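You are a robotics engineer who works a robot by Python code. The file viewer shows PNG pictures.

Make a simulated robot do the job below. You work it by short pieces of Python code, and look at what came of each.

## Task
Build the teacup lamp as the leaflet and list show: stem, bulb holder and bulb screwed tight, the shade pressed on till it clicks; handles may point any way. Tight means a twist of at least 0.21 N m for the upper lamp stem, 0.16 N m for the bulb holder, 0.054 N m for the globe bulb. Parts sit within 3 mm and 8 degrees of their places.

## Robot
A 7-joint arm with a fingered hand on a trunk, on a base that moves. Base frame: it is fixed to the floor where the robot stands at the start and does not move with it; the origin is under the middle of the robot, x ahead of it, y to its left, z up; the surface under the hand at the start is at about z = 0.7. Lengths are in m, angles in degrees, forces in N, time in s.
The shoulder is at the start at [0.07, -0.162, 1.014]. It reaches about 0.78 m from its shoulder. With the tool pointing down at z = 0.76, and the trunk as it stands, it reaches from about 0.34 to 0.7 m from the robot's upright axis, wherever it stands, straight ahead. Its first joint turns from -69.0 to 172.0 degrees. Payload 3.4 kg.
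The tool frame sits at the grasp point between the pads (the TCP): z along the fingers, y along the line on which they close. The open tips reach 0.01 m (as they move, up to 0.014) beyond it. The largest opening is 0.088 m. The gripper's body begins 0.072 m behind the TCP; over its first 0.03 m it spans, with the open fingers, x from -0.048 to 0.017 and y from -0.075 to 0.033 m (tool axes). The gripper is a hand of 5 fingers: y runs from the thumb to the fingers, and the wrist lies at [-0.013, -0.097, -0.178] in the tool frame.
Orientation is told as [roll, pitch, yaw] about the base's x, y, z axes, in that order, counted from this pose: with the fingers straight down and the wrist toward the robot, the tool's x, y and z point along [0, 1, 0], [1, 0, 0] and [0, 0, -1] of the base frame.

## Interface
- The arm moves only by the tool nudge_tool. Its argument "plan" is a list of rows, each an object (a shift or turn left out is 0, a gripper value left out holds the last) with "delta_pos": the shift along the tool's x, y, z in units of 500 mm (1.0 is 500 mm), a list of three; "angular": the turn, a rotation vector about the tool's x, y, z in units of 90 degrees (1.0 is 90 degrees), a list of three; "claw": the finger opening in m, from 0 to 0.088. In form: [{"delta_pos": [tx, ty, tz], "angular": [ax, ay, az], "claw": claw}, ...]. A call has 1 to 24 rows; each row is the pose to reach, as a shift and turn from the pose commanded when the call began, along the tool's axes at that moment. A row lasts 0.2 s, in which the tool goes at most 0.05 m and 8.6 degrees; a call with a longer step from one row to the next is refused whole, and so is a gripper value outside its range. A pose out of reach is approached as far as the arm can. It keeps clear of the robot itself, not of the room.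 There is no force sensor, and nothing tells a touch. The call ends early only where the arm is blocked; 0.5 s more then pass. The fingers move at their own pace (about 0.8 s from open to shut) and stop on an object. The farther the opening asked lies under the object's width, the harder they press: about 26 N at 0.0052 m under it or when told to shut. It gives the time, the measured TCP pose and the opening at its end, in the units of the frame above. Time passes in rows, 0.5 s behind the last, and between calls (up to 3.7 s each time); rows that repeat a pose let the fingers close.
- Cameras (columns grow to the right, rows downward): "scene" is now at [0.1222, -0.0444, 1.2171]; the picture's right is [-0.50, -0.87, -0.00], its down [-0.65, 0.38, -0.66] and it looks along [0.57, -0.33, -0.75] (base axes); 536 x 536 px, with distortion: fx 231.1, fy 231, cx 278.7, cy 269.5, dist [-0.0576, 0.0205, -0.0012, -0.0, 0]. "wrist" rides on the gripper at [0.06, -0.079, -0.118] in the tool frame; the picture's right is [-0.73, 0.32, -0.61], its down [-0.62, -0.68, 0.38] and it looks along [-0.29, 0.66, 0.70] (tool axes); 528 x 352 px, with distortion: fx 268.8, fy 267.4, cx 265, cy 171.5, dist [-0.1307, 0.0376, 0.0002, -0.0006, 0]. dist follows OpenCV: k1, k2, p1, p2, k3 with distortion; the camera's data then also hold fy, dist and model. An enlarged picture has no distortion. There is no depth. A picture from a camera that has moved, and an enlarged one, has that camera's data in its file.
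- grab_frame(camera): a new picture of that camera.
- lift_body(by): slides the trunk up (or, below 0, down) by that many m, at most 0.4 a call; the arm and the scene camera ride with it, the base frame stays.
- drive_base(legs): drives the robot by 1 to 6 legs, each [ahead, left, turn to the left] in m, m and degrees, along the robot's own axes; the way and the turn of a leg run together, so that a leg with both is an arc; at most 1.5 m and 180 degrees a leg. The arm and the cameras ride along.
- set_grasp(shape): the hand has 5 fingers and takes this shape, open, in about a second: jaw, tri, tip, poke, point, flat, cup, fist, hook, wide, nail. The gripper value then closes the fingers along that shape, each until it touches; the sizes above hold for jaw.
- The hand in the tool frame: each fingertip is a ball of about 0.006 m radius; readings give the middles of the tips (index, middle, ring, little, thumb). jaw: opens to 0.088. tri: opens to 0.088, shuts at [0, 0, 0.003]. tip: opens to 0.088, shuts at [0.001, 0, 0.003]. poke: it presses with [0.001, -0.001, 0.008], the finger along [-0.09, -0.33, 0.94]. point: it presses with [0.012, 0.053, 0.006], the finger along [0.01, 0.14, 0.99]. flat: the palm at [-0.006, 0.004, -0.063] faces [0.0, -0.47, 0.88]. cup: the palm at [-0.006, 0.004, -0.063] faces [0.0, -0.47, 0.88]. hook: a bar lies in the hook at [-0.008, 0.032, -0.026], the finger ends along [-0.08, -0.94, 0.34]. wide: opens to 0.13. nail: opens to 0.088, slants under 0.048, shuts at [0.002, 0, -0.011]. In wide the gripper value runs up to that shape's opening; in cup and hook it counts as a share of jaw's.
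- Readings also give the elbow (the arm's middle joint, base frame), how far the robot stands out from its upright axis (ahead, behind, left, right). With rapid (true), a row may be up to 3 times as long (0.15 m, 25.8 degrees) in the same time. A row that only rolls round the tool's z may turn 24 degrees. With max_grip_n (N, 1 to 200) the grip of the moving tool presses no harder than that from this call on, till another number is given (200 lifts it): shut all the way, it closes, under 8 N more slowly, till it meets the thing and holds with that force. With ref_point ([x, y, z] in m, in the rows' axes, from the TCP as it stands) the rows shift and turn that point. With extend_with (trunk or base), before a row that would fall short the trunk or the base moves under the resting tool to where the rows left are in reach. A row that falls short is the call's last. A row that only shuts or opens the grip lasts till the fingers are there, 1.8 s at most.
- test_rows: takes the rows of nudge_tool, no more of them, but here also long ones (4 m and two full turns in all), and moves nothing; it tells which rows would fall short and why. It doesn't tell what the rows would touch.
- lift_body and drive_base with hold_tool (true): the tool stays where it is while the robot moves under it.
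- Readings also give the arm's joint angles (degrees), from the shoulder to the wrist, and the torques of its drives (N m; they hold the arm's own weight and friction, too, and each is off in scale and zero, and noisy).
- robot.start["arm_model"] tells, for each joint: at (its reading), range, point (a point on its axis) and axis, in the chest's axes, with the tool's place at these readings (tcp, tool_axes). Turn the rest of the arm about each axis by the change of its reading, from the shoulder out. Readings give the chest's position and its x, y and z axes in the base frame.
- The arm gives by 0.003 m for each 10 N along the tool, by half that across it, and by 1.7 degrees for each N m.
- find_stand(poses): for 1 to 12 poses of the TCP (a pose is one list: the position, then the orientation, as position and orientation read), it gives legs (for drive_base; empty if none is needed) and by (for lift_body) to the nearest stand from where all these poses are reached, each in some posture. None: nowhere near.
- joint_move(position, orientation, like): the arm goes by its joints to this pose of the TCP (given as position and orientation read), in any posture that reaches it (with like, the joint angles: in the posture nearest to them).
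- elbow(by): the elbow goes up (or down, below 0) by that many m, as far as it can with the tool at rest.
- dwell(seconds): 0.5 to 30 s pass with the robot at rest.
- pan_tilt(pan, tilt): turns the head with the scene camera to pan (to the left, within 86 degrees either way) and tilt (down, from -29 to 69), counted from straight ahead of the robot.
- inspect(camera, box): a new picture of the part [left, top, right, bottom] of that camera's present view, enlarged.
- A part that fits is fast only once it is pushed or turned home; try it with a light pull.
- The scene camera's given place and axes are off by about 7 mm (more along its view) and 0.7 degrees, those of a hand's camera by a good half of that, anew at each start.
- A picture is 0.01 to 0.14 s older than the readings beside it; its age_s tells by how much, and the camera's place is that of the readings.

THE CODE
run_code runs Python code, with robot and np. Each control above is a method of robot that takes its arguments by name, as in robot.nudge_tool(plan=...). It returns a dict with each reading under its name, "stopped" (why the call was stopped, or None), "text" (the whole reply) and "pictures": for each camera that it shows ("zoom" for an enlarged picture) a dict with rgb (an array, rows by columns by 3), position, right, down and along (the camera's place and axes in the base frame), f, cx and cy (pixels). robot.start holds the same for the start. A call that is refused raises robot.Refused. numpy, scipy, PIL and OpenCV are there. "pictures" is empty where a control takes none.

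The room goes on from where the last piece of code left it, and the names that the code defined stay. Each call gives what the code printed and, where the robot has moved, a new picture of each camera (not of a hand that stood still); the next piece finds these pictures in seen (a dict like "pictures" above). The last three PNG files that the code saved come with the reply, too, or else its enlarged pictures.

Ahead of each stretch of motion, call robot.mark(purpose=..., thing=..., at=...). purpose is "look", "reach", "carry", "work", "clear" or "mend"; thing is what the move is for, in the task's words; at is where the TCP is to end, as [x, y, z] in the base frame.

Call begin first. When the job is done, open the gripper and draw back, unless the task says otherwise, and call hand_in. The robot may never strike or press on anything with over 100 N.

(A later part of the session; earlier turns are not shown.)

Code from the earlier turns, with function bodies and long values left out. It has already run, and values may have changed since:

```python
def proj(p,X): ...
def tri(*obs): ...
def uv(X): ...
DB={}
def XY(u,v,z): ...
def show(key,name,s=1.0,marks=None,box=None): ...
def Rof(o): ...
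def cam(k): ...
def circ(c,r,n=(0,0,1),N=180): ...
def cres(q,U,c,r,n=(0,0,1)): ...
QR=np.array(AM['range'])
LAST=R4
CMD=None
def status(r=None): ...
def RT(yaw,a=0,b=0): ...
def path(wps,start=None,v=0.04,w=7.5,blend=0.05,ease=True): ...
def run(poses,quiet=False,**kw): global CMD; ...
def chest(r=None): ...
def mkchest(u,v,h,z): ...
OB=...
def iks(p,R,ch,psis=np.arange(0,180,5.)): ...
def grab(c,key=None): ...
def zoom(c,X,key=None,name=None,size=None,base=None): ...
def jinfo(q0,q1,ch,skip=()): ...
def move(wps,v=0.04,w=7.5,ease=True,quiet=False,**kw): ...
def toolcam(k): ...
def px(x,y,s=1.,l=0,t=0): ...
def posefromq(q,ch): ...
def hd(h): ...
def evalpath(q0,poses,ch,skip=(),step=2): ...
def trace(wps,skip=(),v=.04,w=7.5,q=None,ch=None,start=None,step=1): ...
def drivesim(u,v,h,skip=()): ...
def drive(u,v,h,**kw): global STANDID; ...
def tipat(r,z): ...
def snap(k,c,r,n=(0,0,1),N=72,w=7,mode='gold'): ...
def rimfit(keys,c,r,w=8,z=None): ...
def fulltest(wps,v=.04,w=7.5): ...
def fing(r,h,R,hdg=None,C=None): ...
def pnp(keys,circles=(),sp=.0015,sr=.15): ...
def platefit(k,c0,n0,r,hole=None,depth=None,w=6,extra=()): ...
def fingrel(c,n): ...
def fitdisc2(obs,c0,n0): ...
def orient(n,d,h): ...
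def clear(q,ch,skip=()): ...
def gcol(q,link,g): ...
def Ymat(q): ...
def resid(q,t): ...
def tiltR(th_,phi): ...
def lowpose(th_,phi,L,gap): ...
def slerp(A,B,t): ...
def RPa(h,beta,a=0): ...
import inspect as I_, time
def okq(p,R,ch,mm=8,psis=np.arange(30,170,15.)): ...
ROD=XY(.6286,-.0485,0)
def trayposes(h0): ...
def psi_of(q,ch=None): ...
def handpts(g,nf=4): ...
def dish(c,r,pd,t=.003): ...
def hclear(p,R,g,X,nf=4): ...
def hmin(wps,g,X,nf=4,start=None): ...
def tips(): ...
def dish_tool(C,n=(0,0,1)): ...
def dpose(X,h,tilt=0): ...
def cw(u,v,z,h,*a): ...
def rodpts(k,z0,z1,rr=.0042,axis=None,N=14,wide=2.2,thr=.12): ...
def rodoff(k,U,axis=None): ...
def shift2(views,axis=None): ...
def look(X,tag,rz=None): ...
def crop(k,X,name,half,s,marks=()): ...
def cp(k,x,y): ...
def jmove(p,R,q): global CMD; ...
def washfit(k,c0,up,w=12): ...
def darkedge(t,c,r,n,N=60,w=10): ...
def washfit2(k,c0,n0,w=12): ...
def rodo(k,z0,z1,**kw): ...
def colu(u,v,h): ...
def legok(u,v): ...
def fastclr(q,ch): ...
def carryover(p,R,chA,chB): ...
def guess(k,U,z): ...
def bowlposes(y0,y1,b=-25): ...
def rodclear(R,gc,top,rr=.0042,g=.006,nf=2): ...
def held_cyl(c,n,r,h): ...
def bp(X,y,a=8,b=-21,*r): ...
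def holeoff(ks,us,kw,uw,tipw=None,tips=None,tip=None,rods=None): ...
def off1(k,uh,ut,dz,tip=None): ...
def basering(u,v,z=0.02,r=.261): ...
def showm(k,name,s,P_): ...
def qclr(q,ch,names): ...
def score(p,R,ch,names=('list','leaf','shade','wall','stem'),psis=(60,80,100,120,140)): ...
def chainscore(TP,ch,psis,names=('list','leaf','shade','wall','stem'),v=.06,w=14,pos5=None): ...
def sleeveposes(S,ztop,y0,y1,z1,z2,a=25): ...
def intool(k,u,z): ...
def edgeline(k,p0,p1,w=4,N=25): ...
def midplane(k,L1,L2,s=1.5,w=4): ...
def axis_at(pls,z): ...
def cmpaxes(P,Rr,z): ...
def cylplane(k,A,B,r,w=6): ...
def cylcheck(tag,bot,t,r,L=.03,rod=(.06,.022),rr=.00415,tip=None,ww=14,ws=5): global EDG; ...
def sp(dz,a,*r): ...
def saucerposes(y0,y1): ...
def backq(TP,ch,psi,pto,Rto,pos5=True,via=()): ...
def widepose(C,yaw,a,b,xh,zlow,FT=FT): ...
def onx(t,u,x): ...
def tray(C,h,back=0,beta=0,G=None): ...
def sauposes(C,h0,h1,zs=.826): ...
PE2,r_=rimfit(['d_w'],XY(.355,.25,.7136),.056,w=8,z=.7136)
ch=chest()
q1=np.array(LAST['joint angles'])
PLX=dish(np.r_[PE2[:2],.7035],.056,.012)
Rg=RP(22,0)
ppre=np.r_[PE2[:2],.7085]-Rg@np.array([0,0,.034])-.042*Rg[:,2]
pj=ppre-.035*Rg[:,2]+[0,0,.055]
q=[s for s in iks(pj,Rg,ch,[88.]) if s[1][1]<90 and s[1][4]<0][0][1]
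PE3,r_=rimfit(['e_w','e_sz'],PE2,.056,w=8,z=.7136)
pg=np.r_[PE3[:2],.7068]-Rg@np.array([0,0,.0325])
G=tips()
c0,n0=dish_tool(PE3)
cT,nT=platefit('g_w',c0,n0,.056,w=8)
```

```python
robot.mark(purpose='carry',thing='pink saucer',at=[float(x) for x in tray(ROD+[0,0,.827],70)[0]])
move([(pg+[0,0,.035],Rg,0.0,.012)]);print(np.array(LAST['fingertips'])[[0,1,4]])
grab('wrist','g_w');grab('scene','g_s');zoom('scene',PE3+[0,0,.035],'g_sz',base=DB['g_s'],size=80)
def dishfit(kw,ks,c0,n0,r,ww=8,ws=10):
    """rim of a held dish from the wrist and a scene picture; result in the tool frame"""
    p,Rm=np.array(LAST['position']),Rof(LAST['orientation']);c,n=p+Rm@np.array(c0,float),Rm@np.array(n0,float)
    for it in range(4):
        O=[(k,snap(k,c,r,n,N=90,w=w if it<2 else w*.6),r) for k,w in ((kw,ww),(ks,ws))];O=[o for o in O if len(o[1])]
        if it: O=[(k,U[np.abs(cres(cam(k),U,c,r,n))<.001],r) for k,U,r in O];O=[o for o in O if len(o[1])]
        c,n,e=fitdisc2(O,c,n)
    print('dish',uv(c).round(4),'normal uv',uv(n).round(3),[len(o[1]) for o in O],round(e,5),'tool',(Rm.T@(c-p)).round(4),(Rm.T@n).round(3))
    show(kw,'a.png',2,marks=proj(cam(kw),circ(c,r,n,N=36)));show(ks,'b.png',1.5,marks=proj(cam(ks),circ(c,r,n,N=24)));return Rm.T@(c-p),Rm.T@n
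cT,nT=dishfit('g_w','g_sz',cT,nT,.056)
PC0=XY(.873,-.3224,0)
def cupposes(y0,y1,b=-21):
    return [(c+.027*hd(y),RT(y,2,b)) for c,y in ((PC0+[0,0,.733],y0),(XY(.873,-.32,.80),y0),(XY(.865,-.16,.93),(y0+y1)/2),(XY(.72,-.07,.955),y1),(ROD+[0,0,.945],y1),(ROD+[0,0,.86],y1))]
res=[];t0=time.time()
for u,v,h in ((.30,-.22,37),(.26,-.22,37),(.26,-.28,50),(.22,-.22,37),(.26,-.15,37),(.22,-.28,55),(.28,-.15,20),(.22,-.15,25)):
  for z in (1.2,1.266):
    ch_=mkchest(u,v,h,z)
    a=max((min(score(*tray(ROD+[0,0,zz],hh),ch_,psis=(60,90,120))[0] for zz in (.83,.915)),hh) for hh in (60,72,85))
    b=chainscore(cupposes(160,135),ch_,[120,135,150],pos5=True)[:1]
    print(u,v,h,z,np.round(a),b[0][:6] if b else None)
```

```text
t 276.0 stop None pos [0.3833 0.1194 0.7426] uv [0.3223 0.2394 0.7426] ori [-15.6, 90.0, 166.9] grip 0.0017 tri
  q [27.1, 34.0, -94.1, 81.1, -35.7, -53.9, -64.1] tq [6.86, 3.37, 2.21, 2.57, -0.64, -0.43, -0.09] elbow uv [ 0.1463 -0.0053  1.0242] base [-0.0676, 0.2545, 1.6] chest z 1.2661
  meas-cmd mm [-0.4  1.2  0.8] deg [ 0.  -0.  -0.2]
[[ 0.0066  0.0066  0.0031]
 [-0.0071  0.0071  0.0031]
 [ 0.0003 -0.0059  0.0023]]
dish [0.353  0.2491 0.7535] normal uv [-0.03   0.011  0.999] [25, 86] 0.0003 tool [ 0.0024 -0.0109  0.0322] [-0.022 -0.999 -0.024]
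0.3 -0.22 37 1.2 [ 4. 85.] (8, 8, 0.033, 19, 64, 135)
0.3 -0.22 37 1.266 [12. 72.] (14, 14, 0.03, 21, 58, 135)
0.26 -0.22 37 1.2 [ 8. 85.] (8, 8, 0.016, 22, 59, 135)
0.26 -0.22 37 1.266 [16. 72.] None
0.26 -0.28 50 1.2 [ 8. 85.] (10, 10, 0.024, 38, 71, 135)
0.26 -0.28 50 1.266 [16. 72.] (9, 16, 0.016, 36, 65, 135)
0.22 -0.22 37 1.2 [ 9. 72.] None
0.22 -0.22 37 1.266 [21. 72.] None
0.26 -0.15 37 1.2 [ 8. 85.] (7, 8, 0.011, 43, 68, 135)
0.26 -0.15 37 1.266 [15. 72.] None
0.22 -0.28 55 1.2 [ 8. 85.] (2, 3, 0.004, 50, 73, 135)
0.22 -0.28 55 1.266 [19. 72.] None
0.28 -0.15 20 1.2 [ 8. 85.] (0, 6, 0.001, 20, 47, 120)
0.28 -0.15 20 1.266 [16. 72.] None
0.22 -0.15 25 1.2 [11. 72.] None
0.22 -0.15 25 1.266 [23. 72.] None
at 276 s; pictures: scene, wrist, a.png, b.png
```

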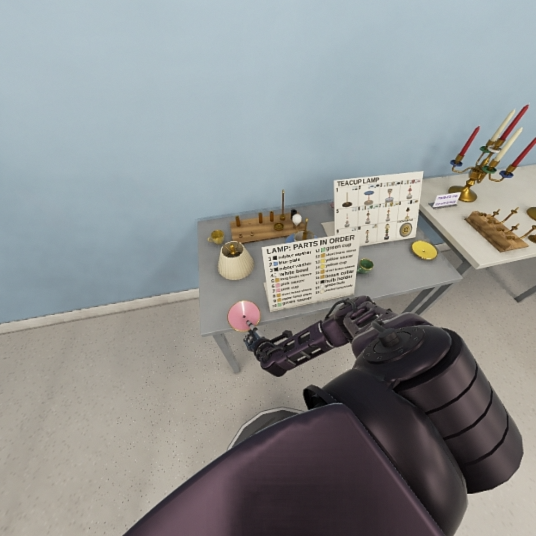

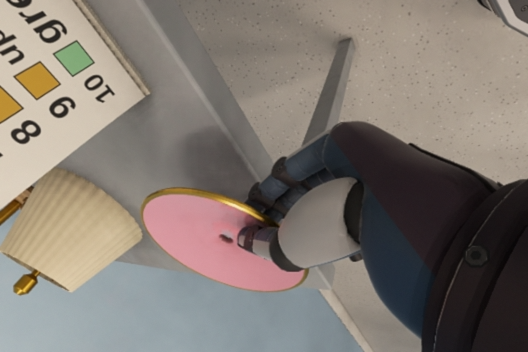

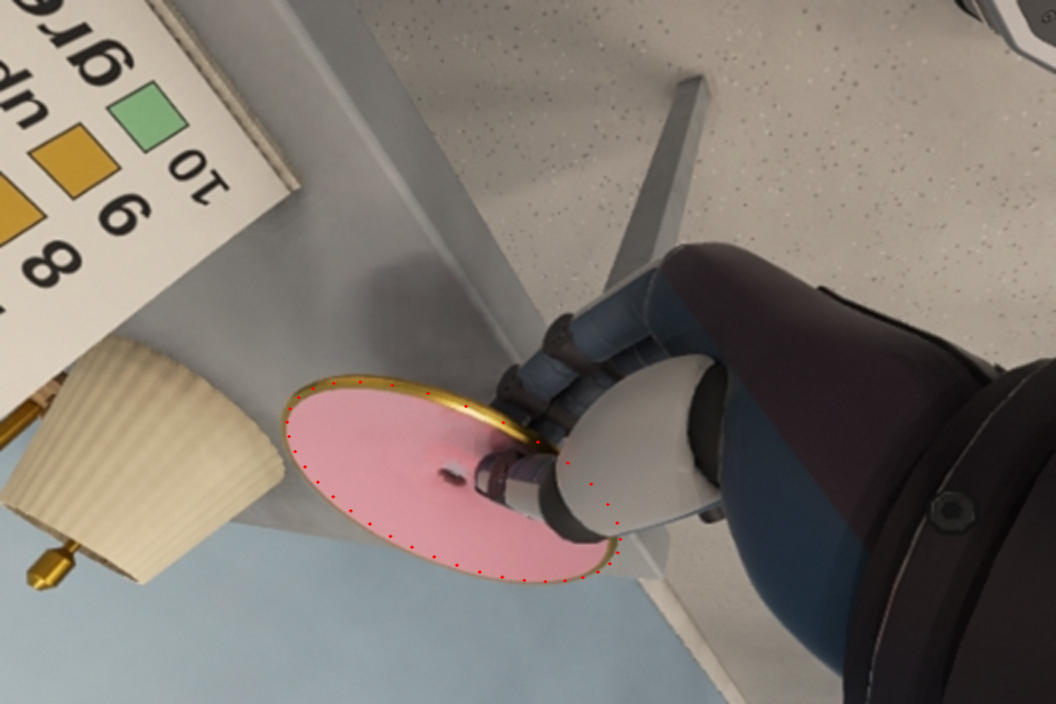

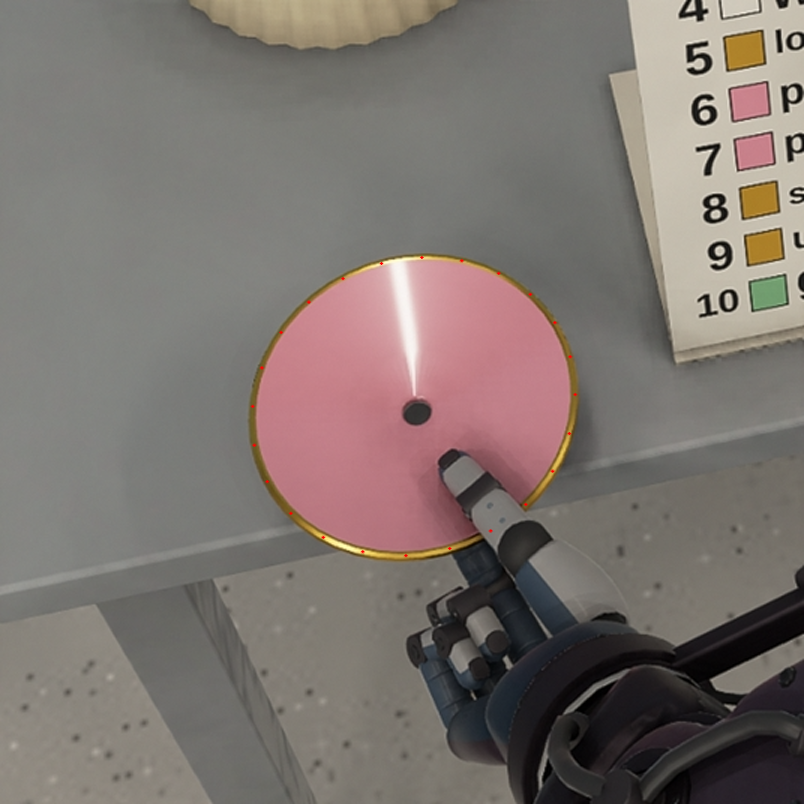

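```python
SD=.0101;hT=cT-SD*nT;HELD=np.vstack([circ(cT,.058,nT,N=32),circ(cT-.014*nT,.028,nT,N=16)])
ch=chest();q0=np.array(LAST['joint angles'])
for US,VS,HS in ((.12,-.2,30),(.16,-.22,35),(.18,-.24,40),(.08,-.2,30)):
  chN=mkchest(US,VS,HS,ch[0][2])
  for hh in (62,72):
    pe,Re=dpose(ROD+XY(-.01,0,1.005),hh);pj,Rj=carryover(pe,Re,chN,ch)
    Q,mg,w_,e=evalpath(q0,path([(CMD[0]+XY(0,.005,.08),CMD[1]),(pj,Rj)]),ch,(),2)
    Q2,mg2,w2_,e=evalpath(Q[-1],path([dpose(ROD+[0,0,.92],hh),dpose(ROD+[0,0,.827],hh)],start=(pe,Re)),chN,('lamp','bowl','plate'),2)
    print(US,VS,HS,hh,uv(pj).round(2),Q[-1].round(),mg,w_,'|',Q2[-1].round(),mg2,w2_)
```

```text
0.12 -0.2 30 62 [0.35 0.27 1.  ] [  67.   66. -101.  128.   12.  -35. -112.] 16 (0.049, 'list', 'held') | [ 36.  50. -87.  94. -22. -19. -94.] 18 (0.008, 'list', 'fore')
0.12 -0.2 30 72 [0.35 0.26 1.  ] [  81.   67. -116.  122.   20.  -19. -122.] 21 (0.049, 'list', 'held') | [  37.   52.  -86.   88.   -9.   -4. -113.] 24 (0.043, 'list', 'fore')
0.16 -0.22 35 62 [0.32 0.25 1.  ] [  59.   68.  -97.  136.    4.  -46. -106.] 8 (0.049, 'list', 'held') | [ 34.  53. -91. 101. -30. -30. -85.] 10 (0.008, 'list', 'fore')
0.16 -0.22 35 72 [0.32 0.25 1.  ] [  68.   72. -105.  131.   11.  -29. -116.] 13 (0.049, 'list', 'held') | [ 31.  55. -84.  97. -28. -14. -94.] 14 (0.043, 'list', 'fore')
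0.18 -0.24 40 62 [0.3  0.24 1.  ] [  54.   69.  -95.  140.   -0.  -53. -101.] 4 (0.049, 'list', 'held') | [ 33.  54. -93. 105. -32. -37. -80.] 6 (0.008, 'list', 'fore')
0.18 -0.24 40 72 [0.31 0.23 1.  ] [  61.   74. -100.  136.    5.  -36. -110.] 8 (0.049, 'list', 'held') | [ 31.  57. -88. 101. -35. -22. -84.] 10 (0.043, 'list', 'fore')
0.08 -0.2 30 62 [0.39 0.26 1.  ] [  73.   65. -105.  119.   19.  -28. -116.] 21 (0.049, 'list', 'held') | [  38.   49.  -84.   86.  -14.  -11. -102.] 26 (0.008, 'list', 'fore')
0.08 -0.2 30 72 [0.39 0.26 1.  ] [  90.   64. -125.  113.   24.  -11. -122.] 21 (0.049, 'list', 'held') | [  44.   49.  -91.   79.    5.    3. -123.] 24 (0.043, 'list', 'fore')
at 276 s; pictures: none, as the robot has not moved
```

```python
US,VS,HS=.14,-.21,32;chN=mkchest(US,VS,HS,ch[0][2])
pe,Re=dpose(ROD+XY(-.012,0,1.01),71);pj,Rj=carryover(pe,Re,chN,ch)
wl=[(CMD[0]+XY(0,.008,.09),slerp(CMD[1],Rj,.2),0.0),(pj,Rj,0.0)];trace(wl,step=4)
move(wl)
c,l=drivesim(US,VS,HS);assert c>.025 and l>.02
drive(US,VS,HS)
grab('wrist','g_w');grab('scene','g_s');zoom('scene',CMD[0]+CMD[1]@cT,'g_sz',base=DB['g_s'],size=90)
cT,nT=dishfit('g_w','g_sz',cT,nT,.056)
```

```text
[0.323 0.239 0.752] [ 28.  36. -94.  84. -35. -54. -66.] [(0.05, 'list', 'held'), (0.11, 'prop', 'held')]
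[0.327 0.251 0.895] [ 45.  56. -98. 117. -19. -48. -88.] [(0.098, 'list', 'held'), (0.151, 'prop', 'held')]
[0.334 0.259 1.01 ] [  75.   69. -110.  128.   15.  -26. -117.] [(0.148, 'list', 'held'), (0.211, 'prop', 'palm1')]
t 278.2 stop None pos [0.3994 0.1332 1.0088] uv [0.3329 0.2577 1.0088] ori [-45.3, 87.9, 175.1] grip 0.0018 tri
  q [74.4, 69.0, -109.4, 128.5, 15.3, -27.6, -117.2] tq [7.08, 2.64, 4.32, 1.99, -0.45, 0.45, -0.05] elbow uv [ 0.1982 -0.1214  1.2216] base [-0.0676, 0.2545, 1.6] chest z 1.2661
  meas-cmd mm [-0.9 -0.8 -0.9] deg [ 0.03  0.22 -0.21]
drive clearance (0.041, 'list', 'palm1') legs 0.229
t 282.3 stop None pos [ 0.5498 -0.2811  1.0083] uv [ 0.6118 -0.0836  1.0083] ori [-45.2, 87.9, -173.5] grip 0.0027 tri
  q [74.2, 69.0, -109.3, 128.5, 15.0, -27.7, -117.0] tq [7.46, 2.05, 4.4, 1.93, -0.36, 0.39, -0.05] elbow uv [ 0.5524 -0.4821  1.2209] base [0.0672, -0.2554, 13.2] chest z 1.2655
  meas-cmd mm [0. 0. 0.] deg [0. 0. 0.]
  base uv [ 0.1482 -0.2183  0.    ] 32.5
dish [ 0.6225 -0.0511  1.0167] normal uv [0.028 0.001 1.   ] [18, 54] 0.00034 tool [-0.0007 -0.0092  0.034 ] [ 0.001 -1.    -0.016]
at 282 s; pictures: scene, wrist, a.png, b.png
```

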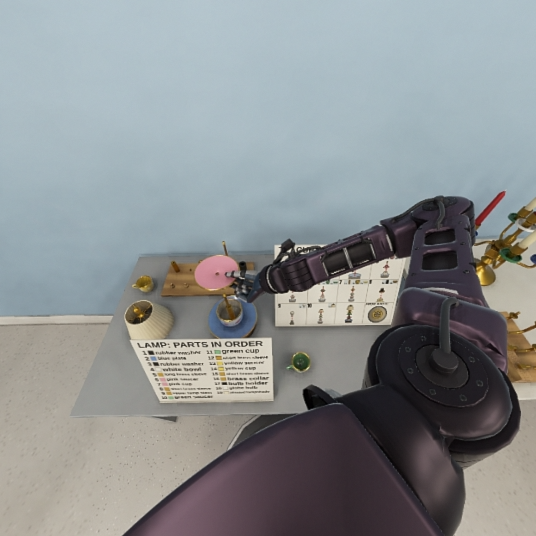

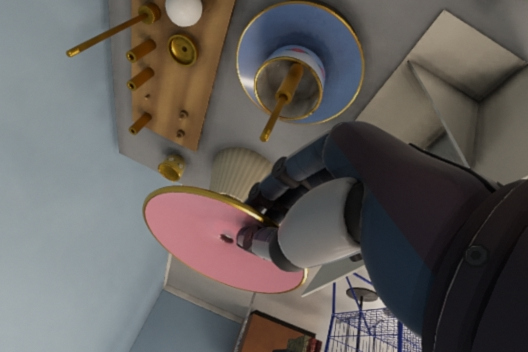

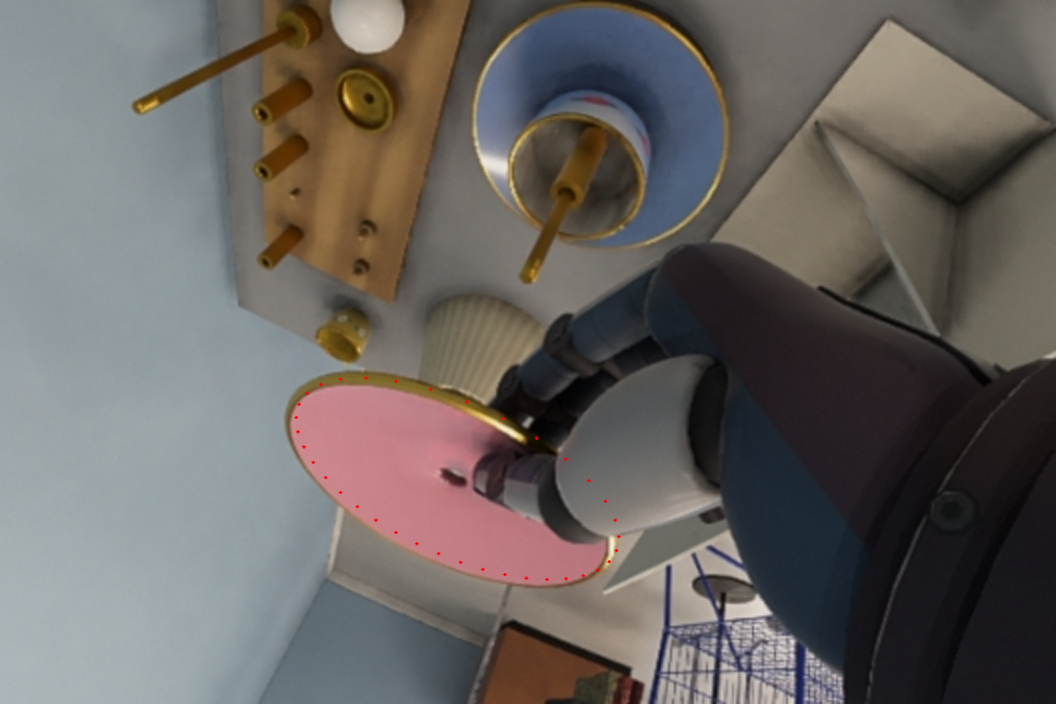

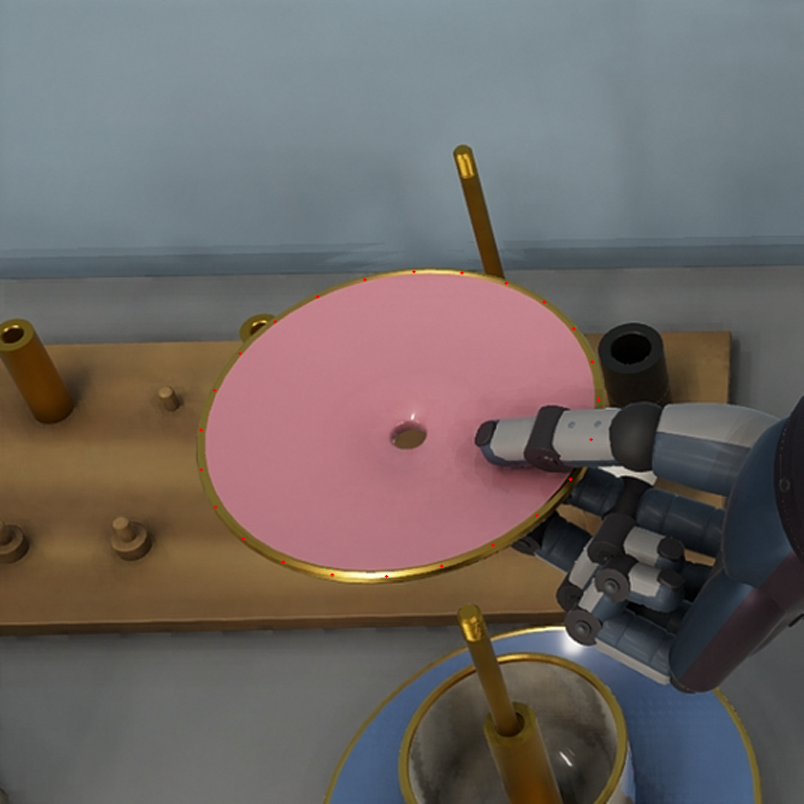

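```python
zoom('wrist',CMD[0]+CMD[1]@hT,'g_wz',base=DB['g_w'],size=88)
Hx,e=tri((cam('g_sz'),*px(408,435,1.5)),(cam('g_w'),*px(454,477,2)));Rm=Rof(LAST['orientation']);hT=Rm.T@(Hx-LAST['position']);print(uv(Hx),e,hT)
nT=np.array([0,-.999,-.03]);nT/=np.linalg.norm(nT)
wd=[dpose(ROD+[0,0,.94],71)+(0.0,),dpose(ROD+[0,0,.912],71)+(0.0,.015)]
move(wd)
look(ROD+[0,0,.912],'r',.85)
for k,z0,z1 in (('r_wr',.84,.875),('r_sz',.835,.87)): print(k,rodoff(k,rodpts(k,z0,z1))[0].round(3).T)
crop('r_sz',ROD+[0,0,.912],'a.png',35,8);crop('r_wz',ROD+[0,0,.912],'b.png',80,4);show('r_wr','c.png',1.5)
```

```text
[ 0.6226 -0.051   1.0085] [0.0012, 0.0012] [-0.0004 -0.0011  0.0343]
t 283.9 stop None pos [ 0.5555 -0.2797  0.9121] uv [ 0.6167 -0.0804  0.9121] ori [-7.7, 88.4, -135.9] grip 0.0034 tri
  q [53.0, 61.0, -100.1, 112.6, -6.8, -22.1, -106.0] tq [7.39, 3.99, 4.33, 2.03, -0.38, 0.12, -0.03] elbow uv [ 0.5462 -0.4606  1.157 ] base [0.0672, -0.2554, 13.2] chest z 1.2655
  meas-cmd mm [-0.8  1.   0.1] deg [0.24 0.09 0.1 ]
r_wr [[0.856 0.859 0.862 0.864 0.867 0.87  0.872 0.875]
 [1.369 1.979 2.31  2.513 2.612 2.528 2.307 2.427]]
r_sz []
r_sz crop (8, 237, 235)
r_wz crop (4, 190, 96)
at 284 s; pictures: scene, wrist, a.png, b.png, c.png
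```

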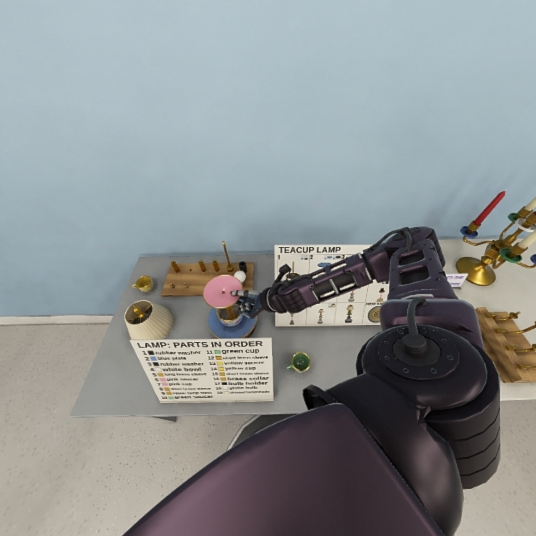

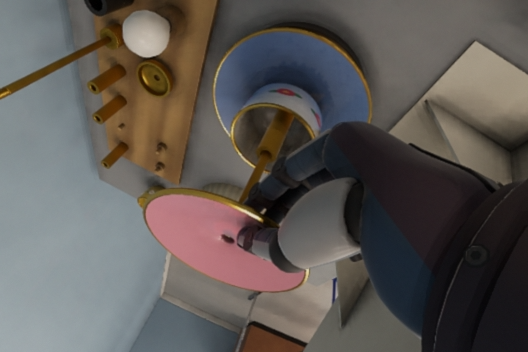

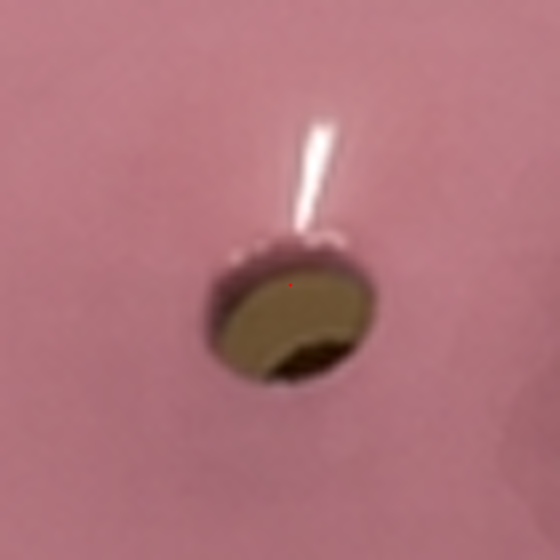

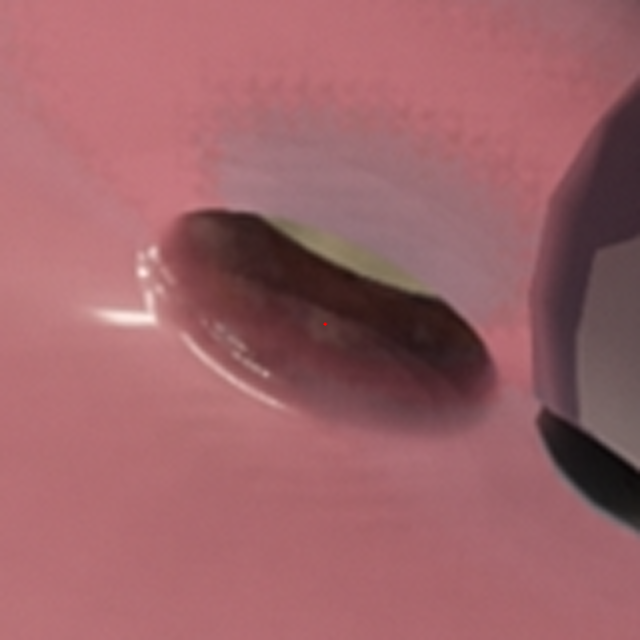

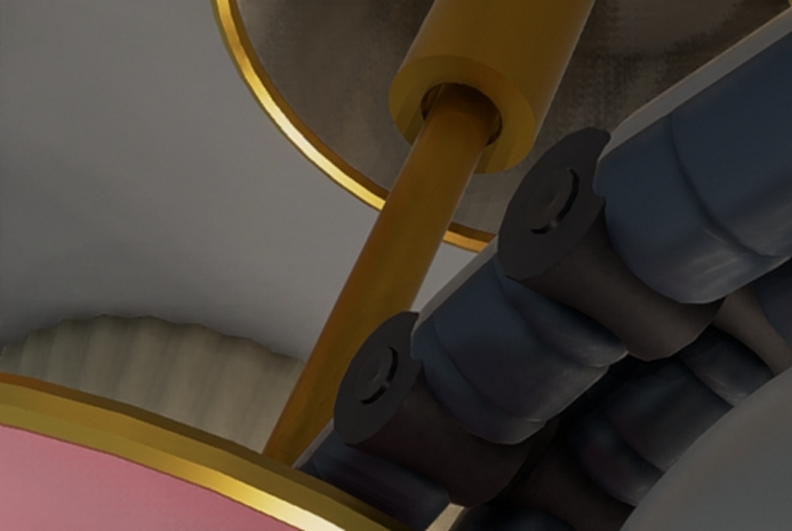

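```python
def planeoff(pl,z,axis=None):
    o,n=pl;A=np.r_[(ROD if axis is None else axis)[:2],z];m=np.cross(A*[1,1,0]-o*[1,1,0],[0,0,1]);m/=np.linalg.norm(m);return 1000*((o-A)@n)/(m@n)
EDG={}
pw_=midplane('r_wr',[(410,150),(272,442)],[(478,165),(420,295)]);ps_=midplane('g_sz',[(468,650),(494,715)],[(491,645),(514,708)])
ow,os_=planeoff(pw_,.87),planeoff(ps_,.87);print(ow,os_,planeoff(pw_,.9),planeoff(ps_,.9))
x=shift2([('r_sz',cp('r_sz',290,312),os_),('r_wz',cp('r_wz',318,322),planeoff(pw_,.9))])
```

```text
0.7979198668826419 -0.24486130365647887 0.7087374333145534 -0.2440653287864835
   r_sz n [ 0.38 -0.92  0.  ] off -0.29 z 0.9092
   r_wz n [1.   0.05 0.  ] off -0.51 z 0.9120
   shift uv mm [ 0.52 -0.1   0.  ]
at 284 s; pictures: none, as the robot has not moved
```

```python
move([(CMD[0]+x+[0,0,-.022],CMD[1],0.0,.005)])
look(ROD+[0,0,.893],'r');print(np.array(LAST['fingertips'])[[0,1,4]])
cT,nT=dishfit('r_w','r_sz',cT,nT,.056,ww=10)
```

```text
t 285.6 stop None pos [ 0.5547 -0.2816  0.8894] uv [ 0.6166 -0.0824  0.8894] ori [-7.1, 88.4, -135.4] grip 0.0034 tri
  q [48.2, 59.2, -97.3, 108.6, -11.2, -20.4, -103.9] tq [7.1, 4.33, 3.92, 2.01, -0.39, 0.2, -0.04] elbow uv [ 0.5404 -0.4577  1.1406] base [0.0672, -0.2554, 13.2] chest z 1.2655
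  meas-cmd mm [-2.1 -0.6 -0.6] deg [ 0.23  0.07 -0.  ]
[[ 0.0066  0.0066  0.0031]
 [-0.0075  0.0061  0.0017]
 [ 0.0001 -0.0079  0.0016]]
dish [ 0.6282 -0.049   0.8966] normal uv [-0.01   0.024  1.   ] [19, 60] 0.00036 tool [ 0.0001 -0.0082  0.0351] [-0.02  -1.    -0.008]
at 286 s; pictures: scene, wrist, a.png, b.png
```

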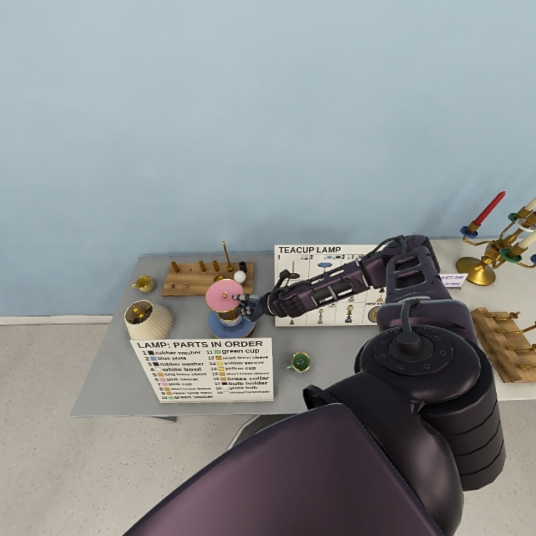

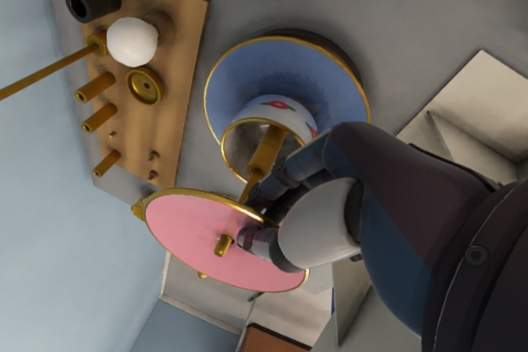

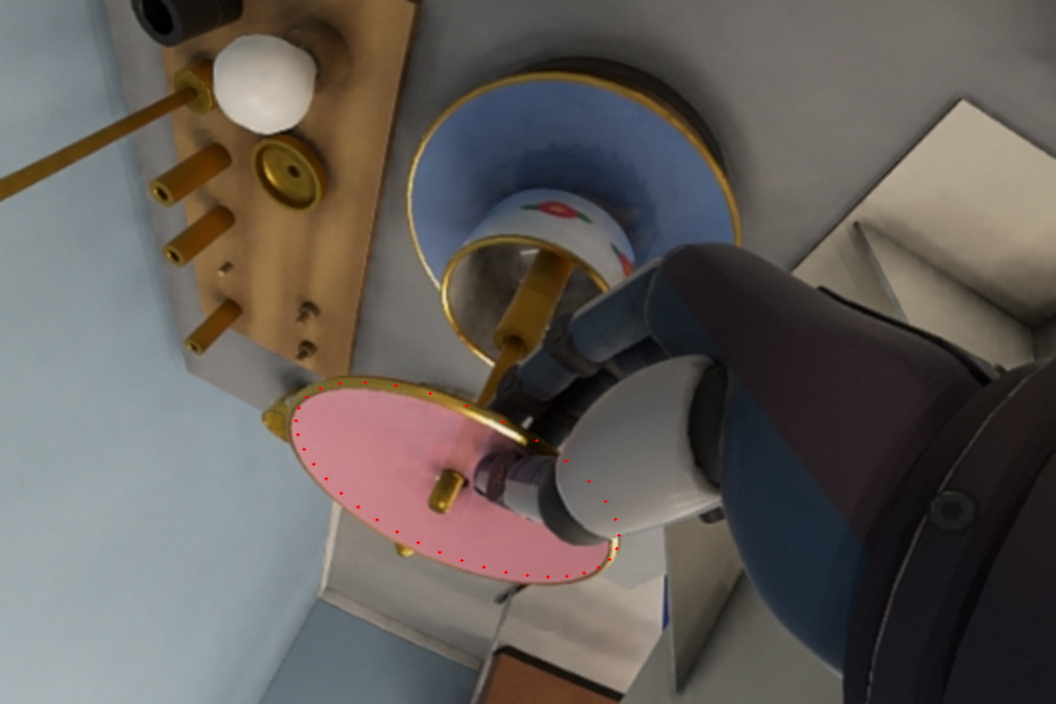

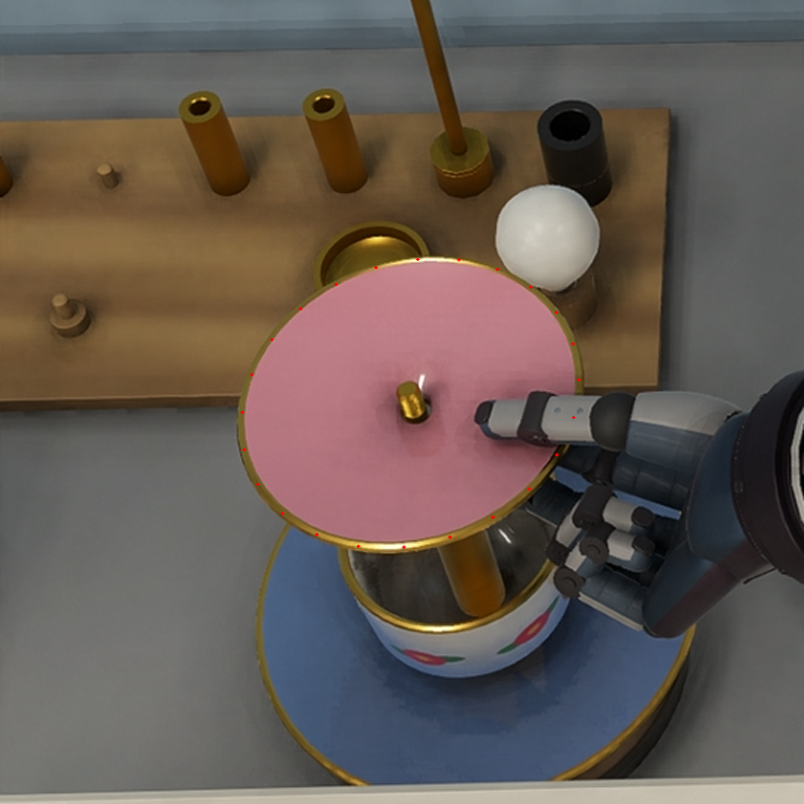

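```python
R=CMD[1];pb=CMD[0]+XY(.0005,.001,-.0575)
move([(pb+[0,0,.012],R,0.0,.015),(pb,R,0.0,.006)]);print(resid(np.array(LAST['joint angles']),LAST['joint torques']),np.array(LAST['fingertips'])[[0,1,4]])
grab('wrist','r_w');show('r_w','c.png',1.5)
HELD=None
wr=[(pb-.048*hd(71)+[0,0,.001],R,.018,.011)]
robot.mark(purpose='clear',thing='pink saucer',at=[float(x) for x in wr[-1][0]])
run([(pb,R,.018)],quiet=True)
move(wr)
look(ROD+[0,0,.83],'r')
p,Rm=np.array(LAST['position']),Rof(LAST['orientation']);c0,n0=dish_tool(ROD+[0,0,.837]);dishfit('r_w','r_sz',c0,n0,.056,ww=10)
```

```text
t 287.6 stop None pos [ 0.5554 -0.2808  0.8317] uv [ 0.617  -0.0815  0.8317] ori [-7.1, 88.5, -135.4] grip 0.0014 tri
  q [36.5, 53.2, -88.5, 96.3, -21.8, -14.5, -99.3] tq [6.82, 4.88, 3.76, 2.15, -0.27, 0.02, -0.04] elbow uv [ 0.5205 -0.4468  1.0975] base [0.0672, -0.2554, 13.2] chest z 1.2655
  meas-cmd mm [-2.2 -0.6 -0.8] deg [ 0.3  0.  -0. ]
[-0.1909 -0.458   0.4259 -0.044  -0.112  -0.0598 -0.0311] [[ 0.0066  0.0066  0.0031]
 [-0.007   0.0073  0.0025]
 [-0.0009 -0.0082  0.0035]]
t 290.9 stop None pos [ 0.5276 -0.3182  0.8333] uv [ 0.6031 -0.1259  0.8333] ori [-7.1, 88.5, -135.4] grip 0.0178 tri
  q [26.6, 59.4, -80.6, 100.7, -29.4, -12.3, -96.6] tq [5.18, 6.35, 3.22, 2.3, -0.15, 0.04, -0.02] elbow uv [ 0.5014 -0.483   1.1059] base [0.0672, -0.2554, 13.2] chest z 1.2665
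  meas-cmd mm [-0.2 -0.3 -0.2] deg [ 0.3  0.  -0. ]
dish [ 0.6297 -0.0478  0.8368] normal uv [0.004 0.014 1.   ] [16, 71] 0.00034 tool [-0.0004 -0.0056  0.0824] [-0.004 -1.    -0.012]
at 291 s; pictures: scene, wrist, c.png, a.png, b.png
```

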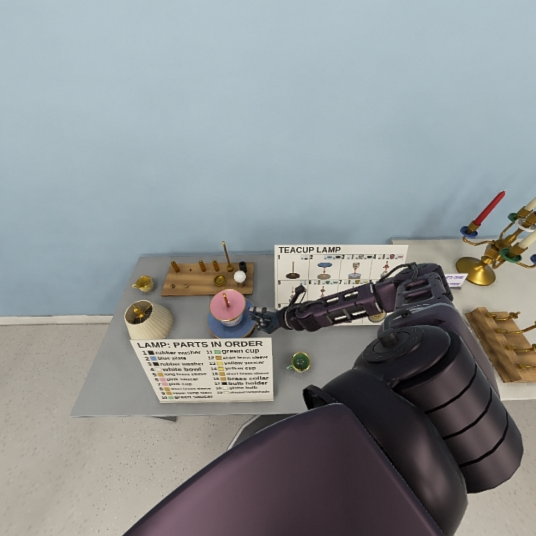

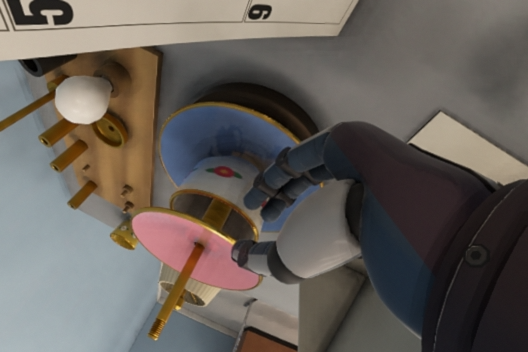

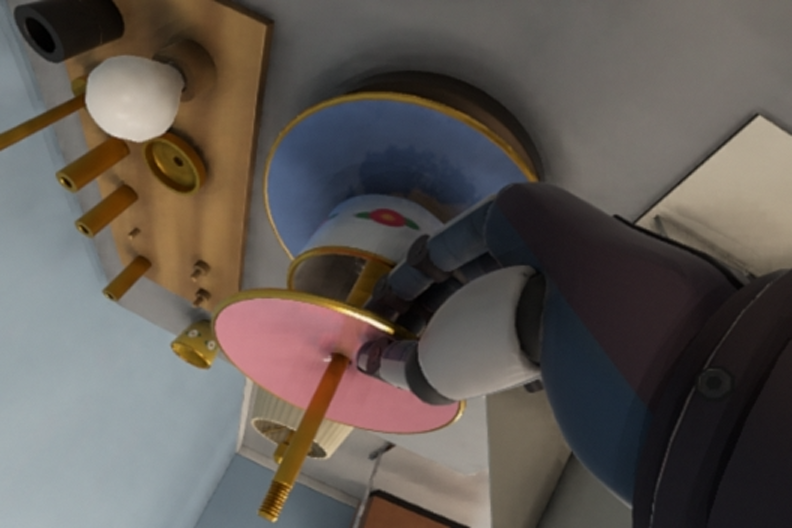

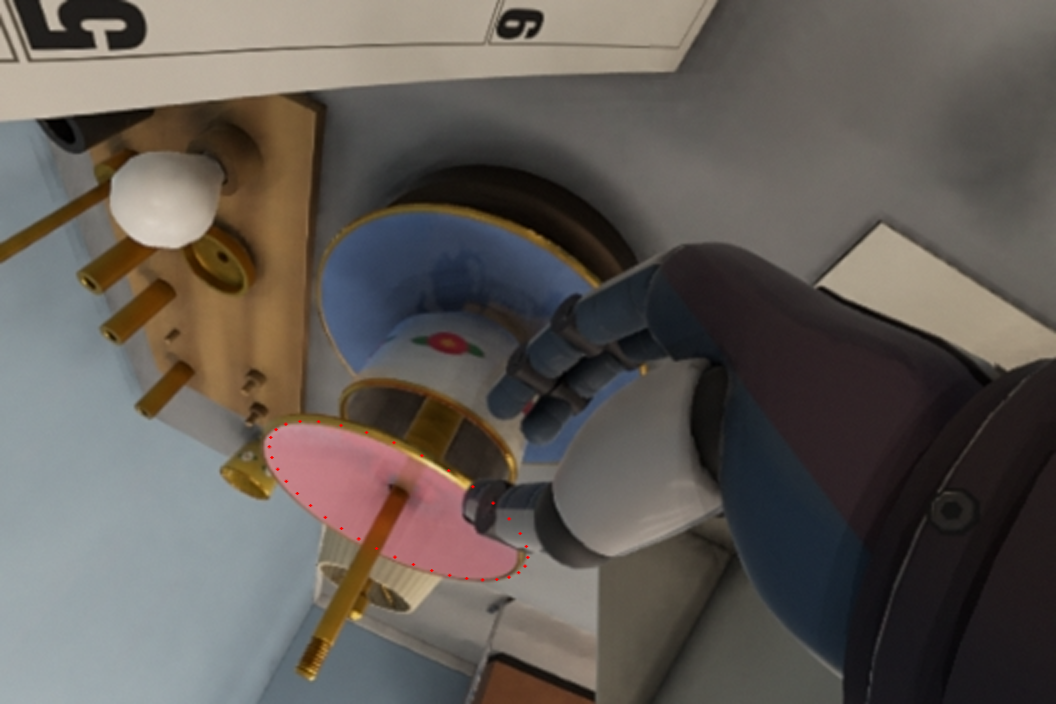

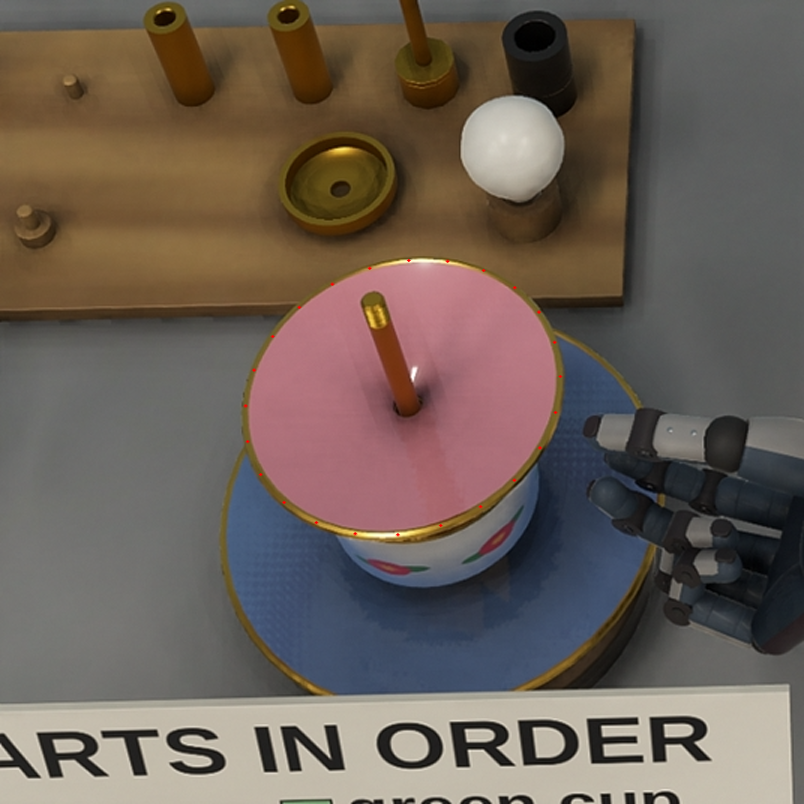

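```python
import time
print(DB.keys().__len__())
```

```text
219
at 291 s; pictures: none, as the robot has not moved
```

```python
grab('scene','c0_s');grab('wrist','c0_w')
show('c0_s','a.png',2);show('c0_w','b.png',2)
status()
for k,v in OB.items(): 
    U=np.array([uv(x) for x in v]);print(k,len(v),U.min(0).round(3),U.max(0).round(3))
print(QR)
```

```text
t 290.9 stop None pos [ 0.5276 -0.3182  0.8333] uv [ 0.6031 -0.1259  0.8333] ori [-7.1, 88.5, -135.4] grip 0.0178 tri
  q [26.6, 59.4, -80.6, 100.7, -29.4, -12.3, -96.6] tq [5.18, 6.35, 3.22, 2.3, -0.15, 0.04, -0.02] elbow uv [ 0.5014 -0.483   1.1059] base [0.0672, -0.2554, 13.2] chest z 1.2665
  meas-cmd mm [-0.2 -0.3 -0.2] deg [ 0.3  0.  -0. ]
list 392 [ 0.373 -0.19   0.692] [0.478 0.154 0.94 ]
leaf 968 [ 0.606 -0.625  0.7  ] [ 0.762 -0.2    0.963]
shade 156 [0.547 0.172 0.698] [0.707 0.331 0.826]
lamp 64 [ 0.624 -0.054  0.72 ] [ 0.634 -0.044  0.9  ]
stem 52 [ 0.869 -0.02   0.72 ] [ 0.879 -0.01   0.871]
wall 800 [ 0.98 -0.7   0.7 ] [0.98 0.5  1.4 ]
gcup 80 [ 0.444 -0.304  0.7  ] [ 0.504 -0.245  0.749]
lbase 32 [ 0.556 -0.121  0.7  ] [0.701 0.024 0.722]
ysau 32 [ 0.459 -0.659  0.705] [ 0.572 -0.545  0.715]
prop 256 [ 0.38  -0.125  0.7  ] [0.5  0.09 0.86]
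plate 48 [ 0.542 -0.135  0.752] [0.715 0.038 0.752]
sl 60 [0.858 0.034 0.71 ] [0.875 0.219 0.766]
ycup 80 [0.74 0.27 0.7 ] [0.8   0.33  0.748]
bulb 176 [ 0.771 -0.087  0.71 ] [ 0.875 -0.043  0.785]
pcup 92 [ 0.843 -0.352  0.7  ] [ 0.907 -0.289  0.749]
gsau 32 [ 0.824 -0.65   0.7  ] [ 0.938 -0.536  0.715]
bowl 96 [ 0.586 -0.091  0.745] [ 0.672 -0.006  0.805]
[[ -66.  170.]
 [ -23.  147.]
 [-147.  147.]
 [   2.  144.]
 [-164.  164.]
 [ -81.   81.]
 [-172.  172.]]
at 291 s; pictures: a.png, b.png
```

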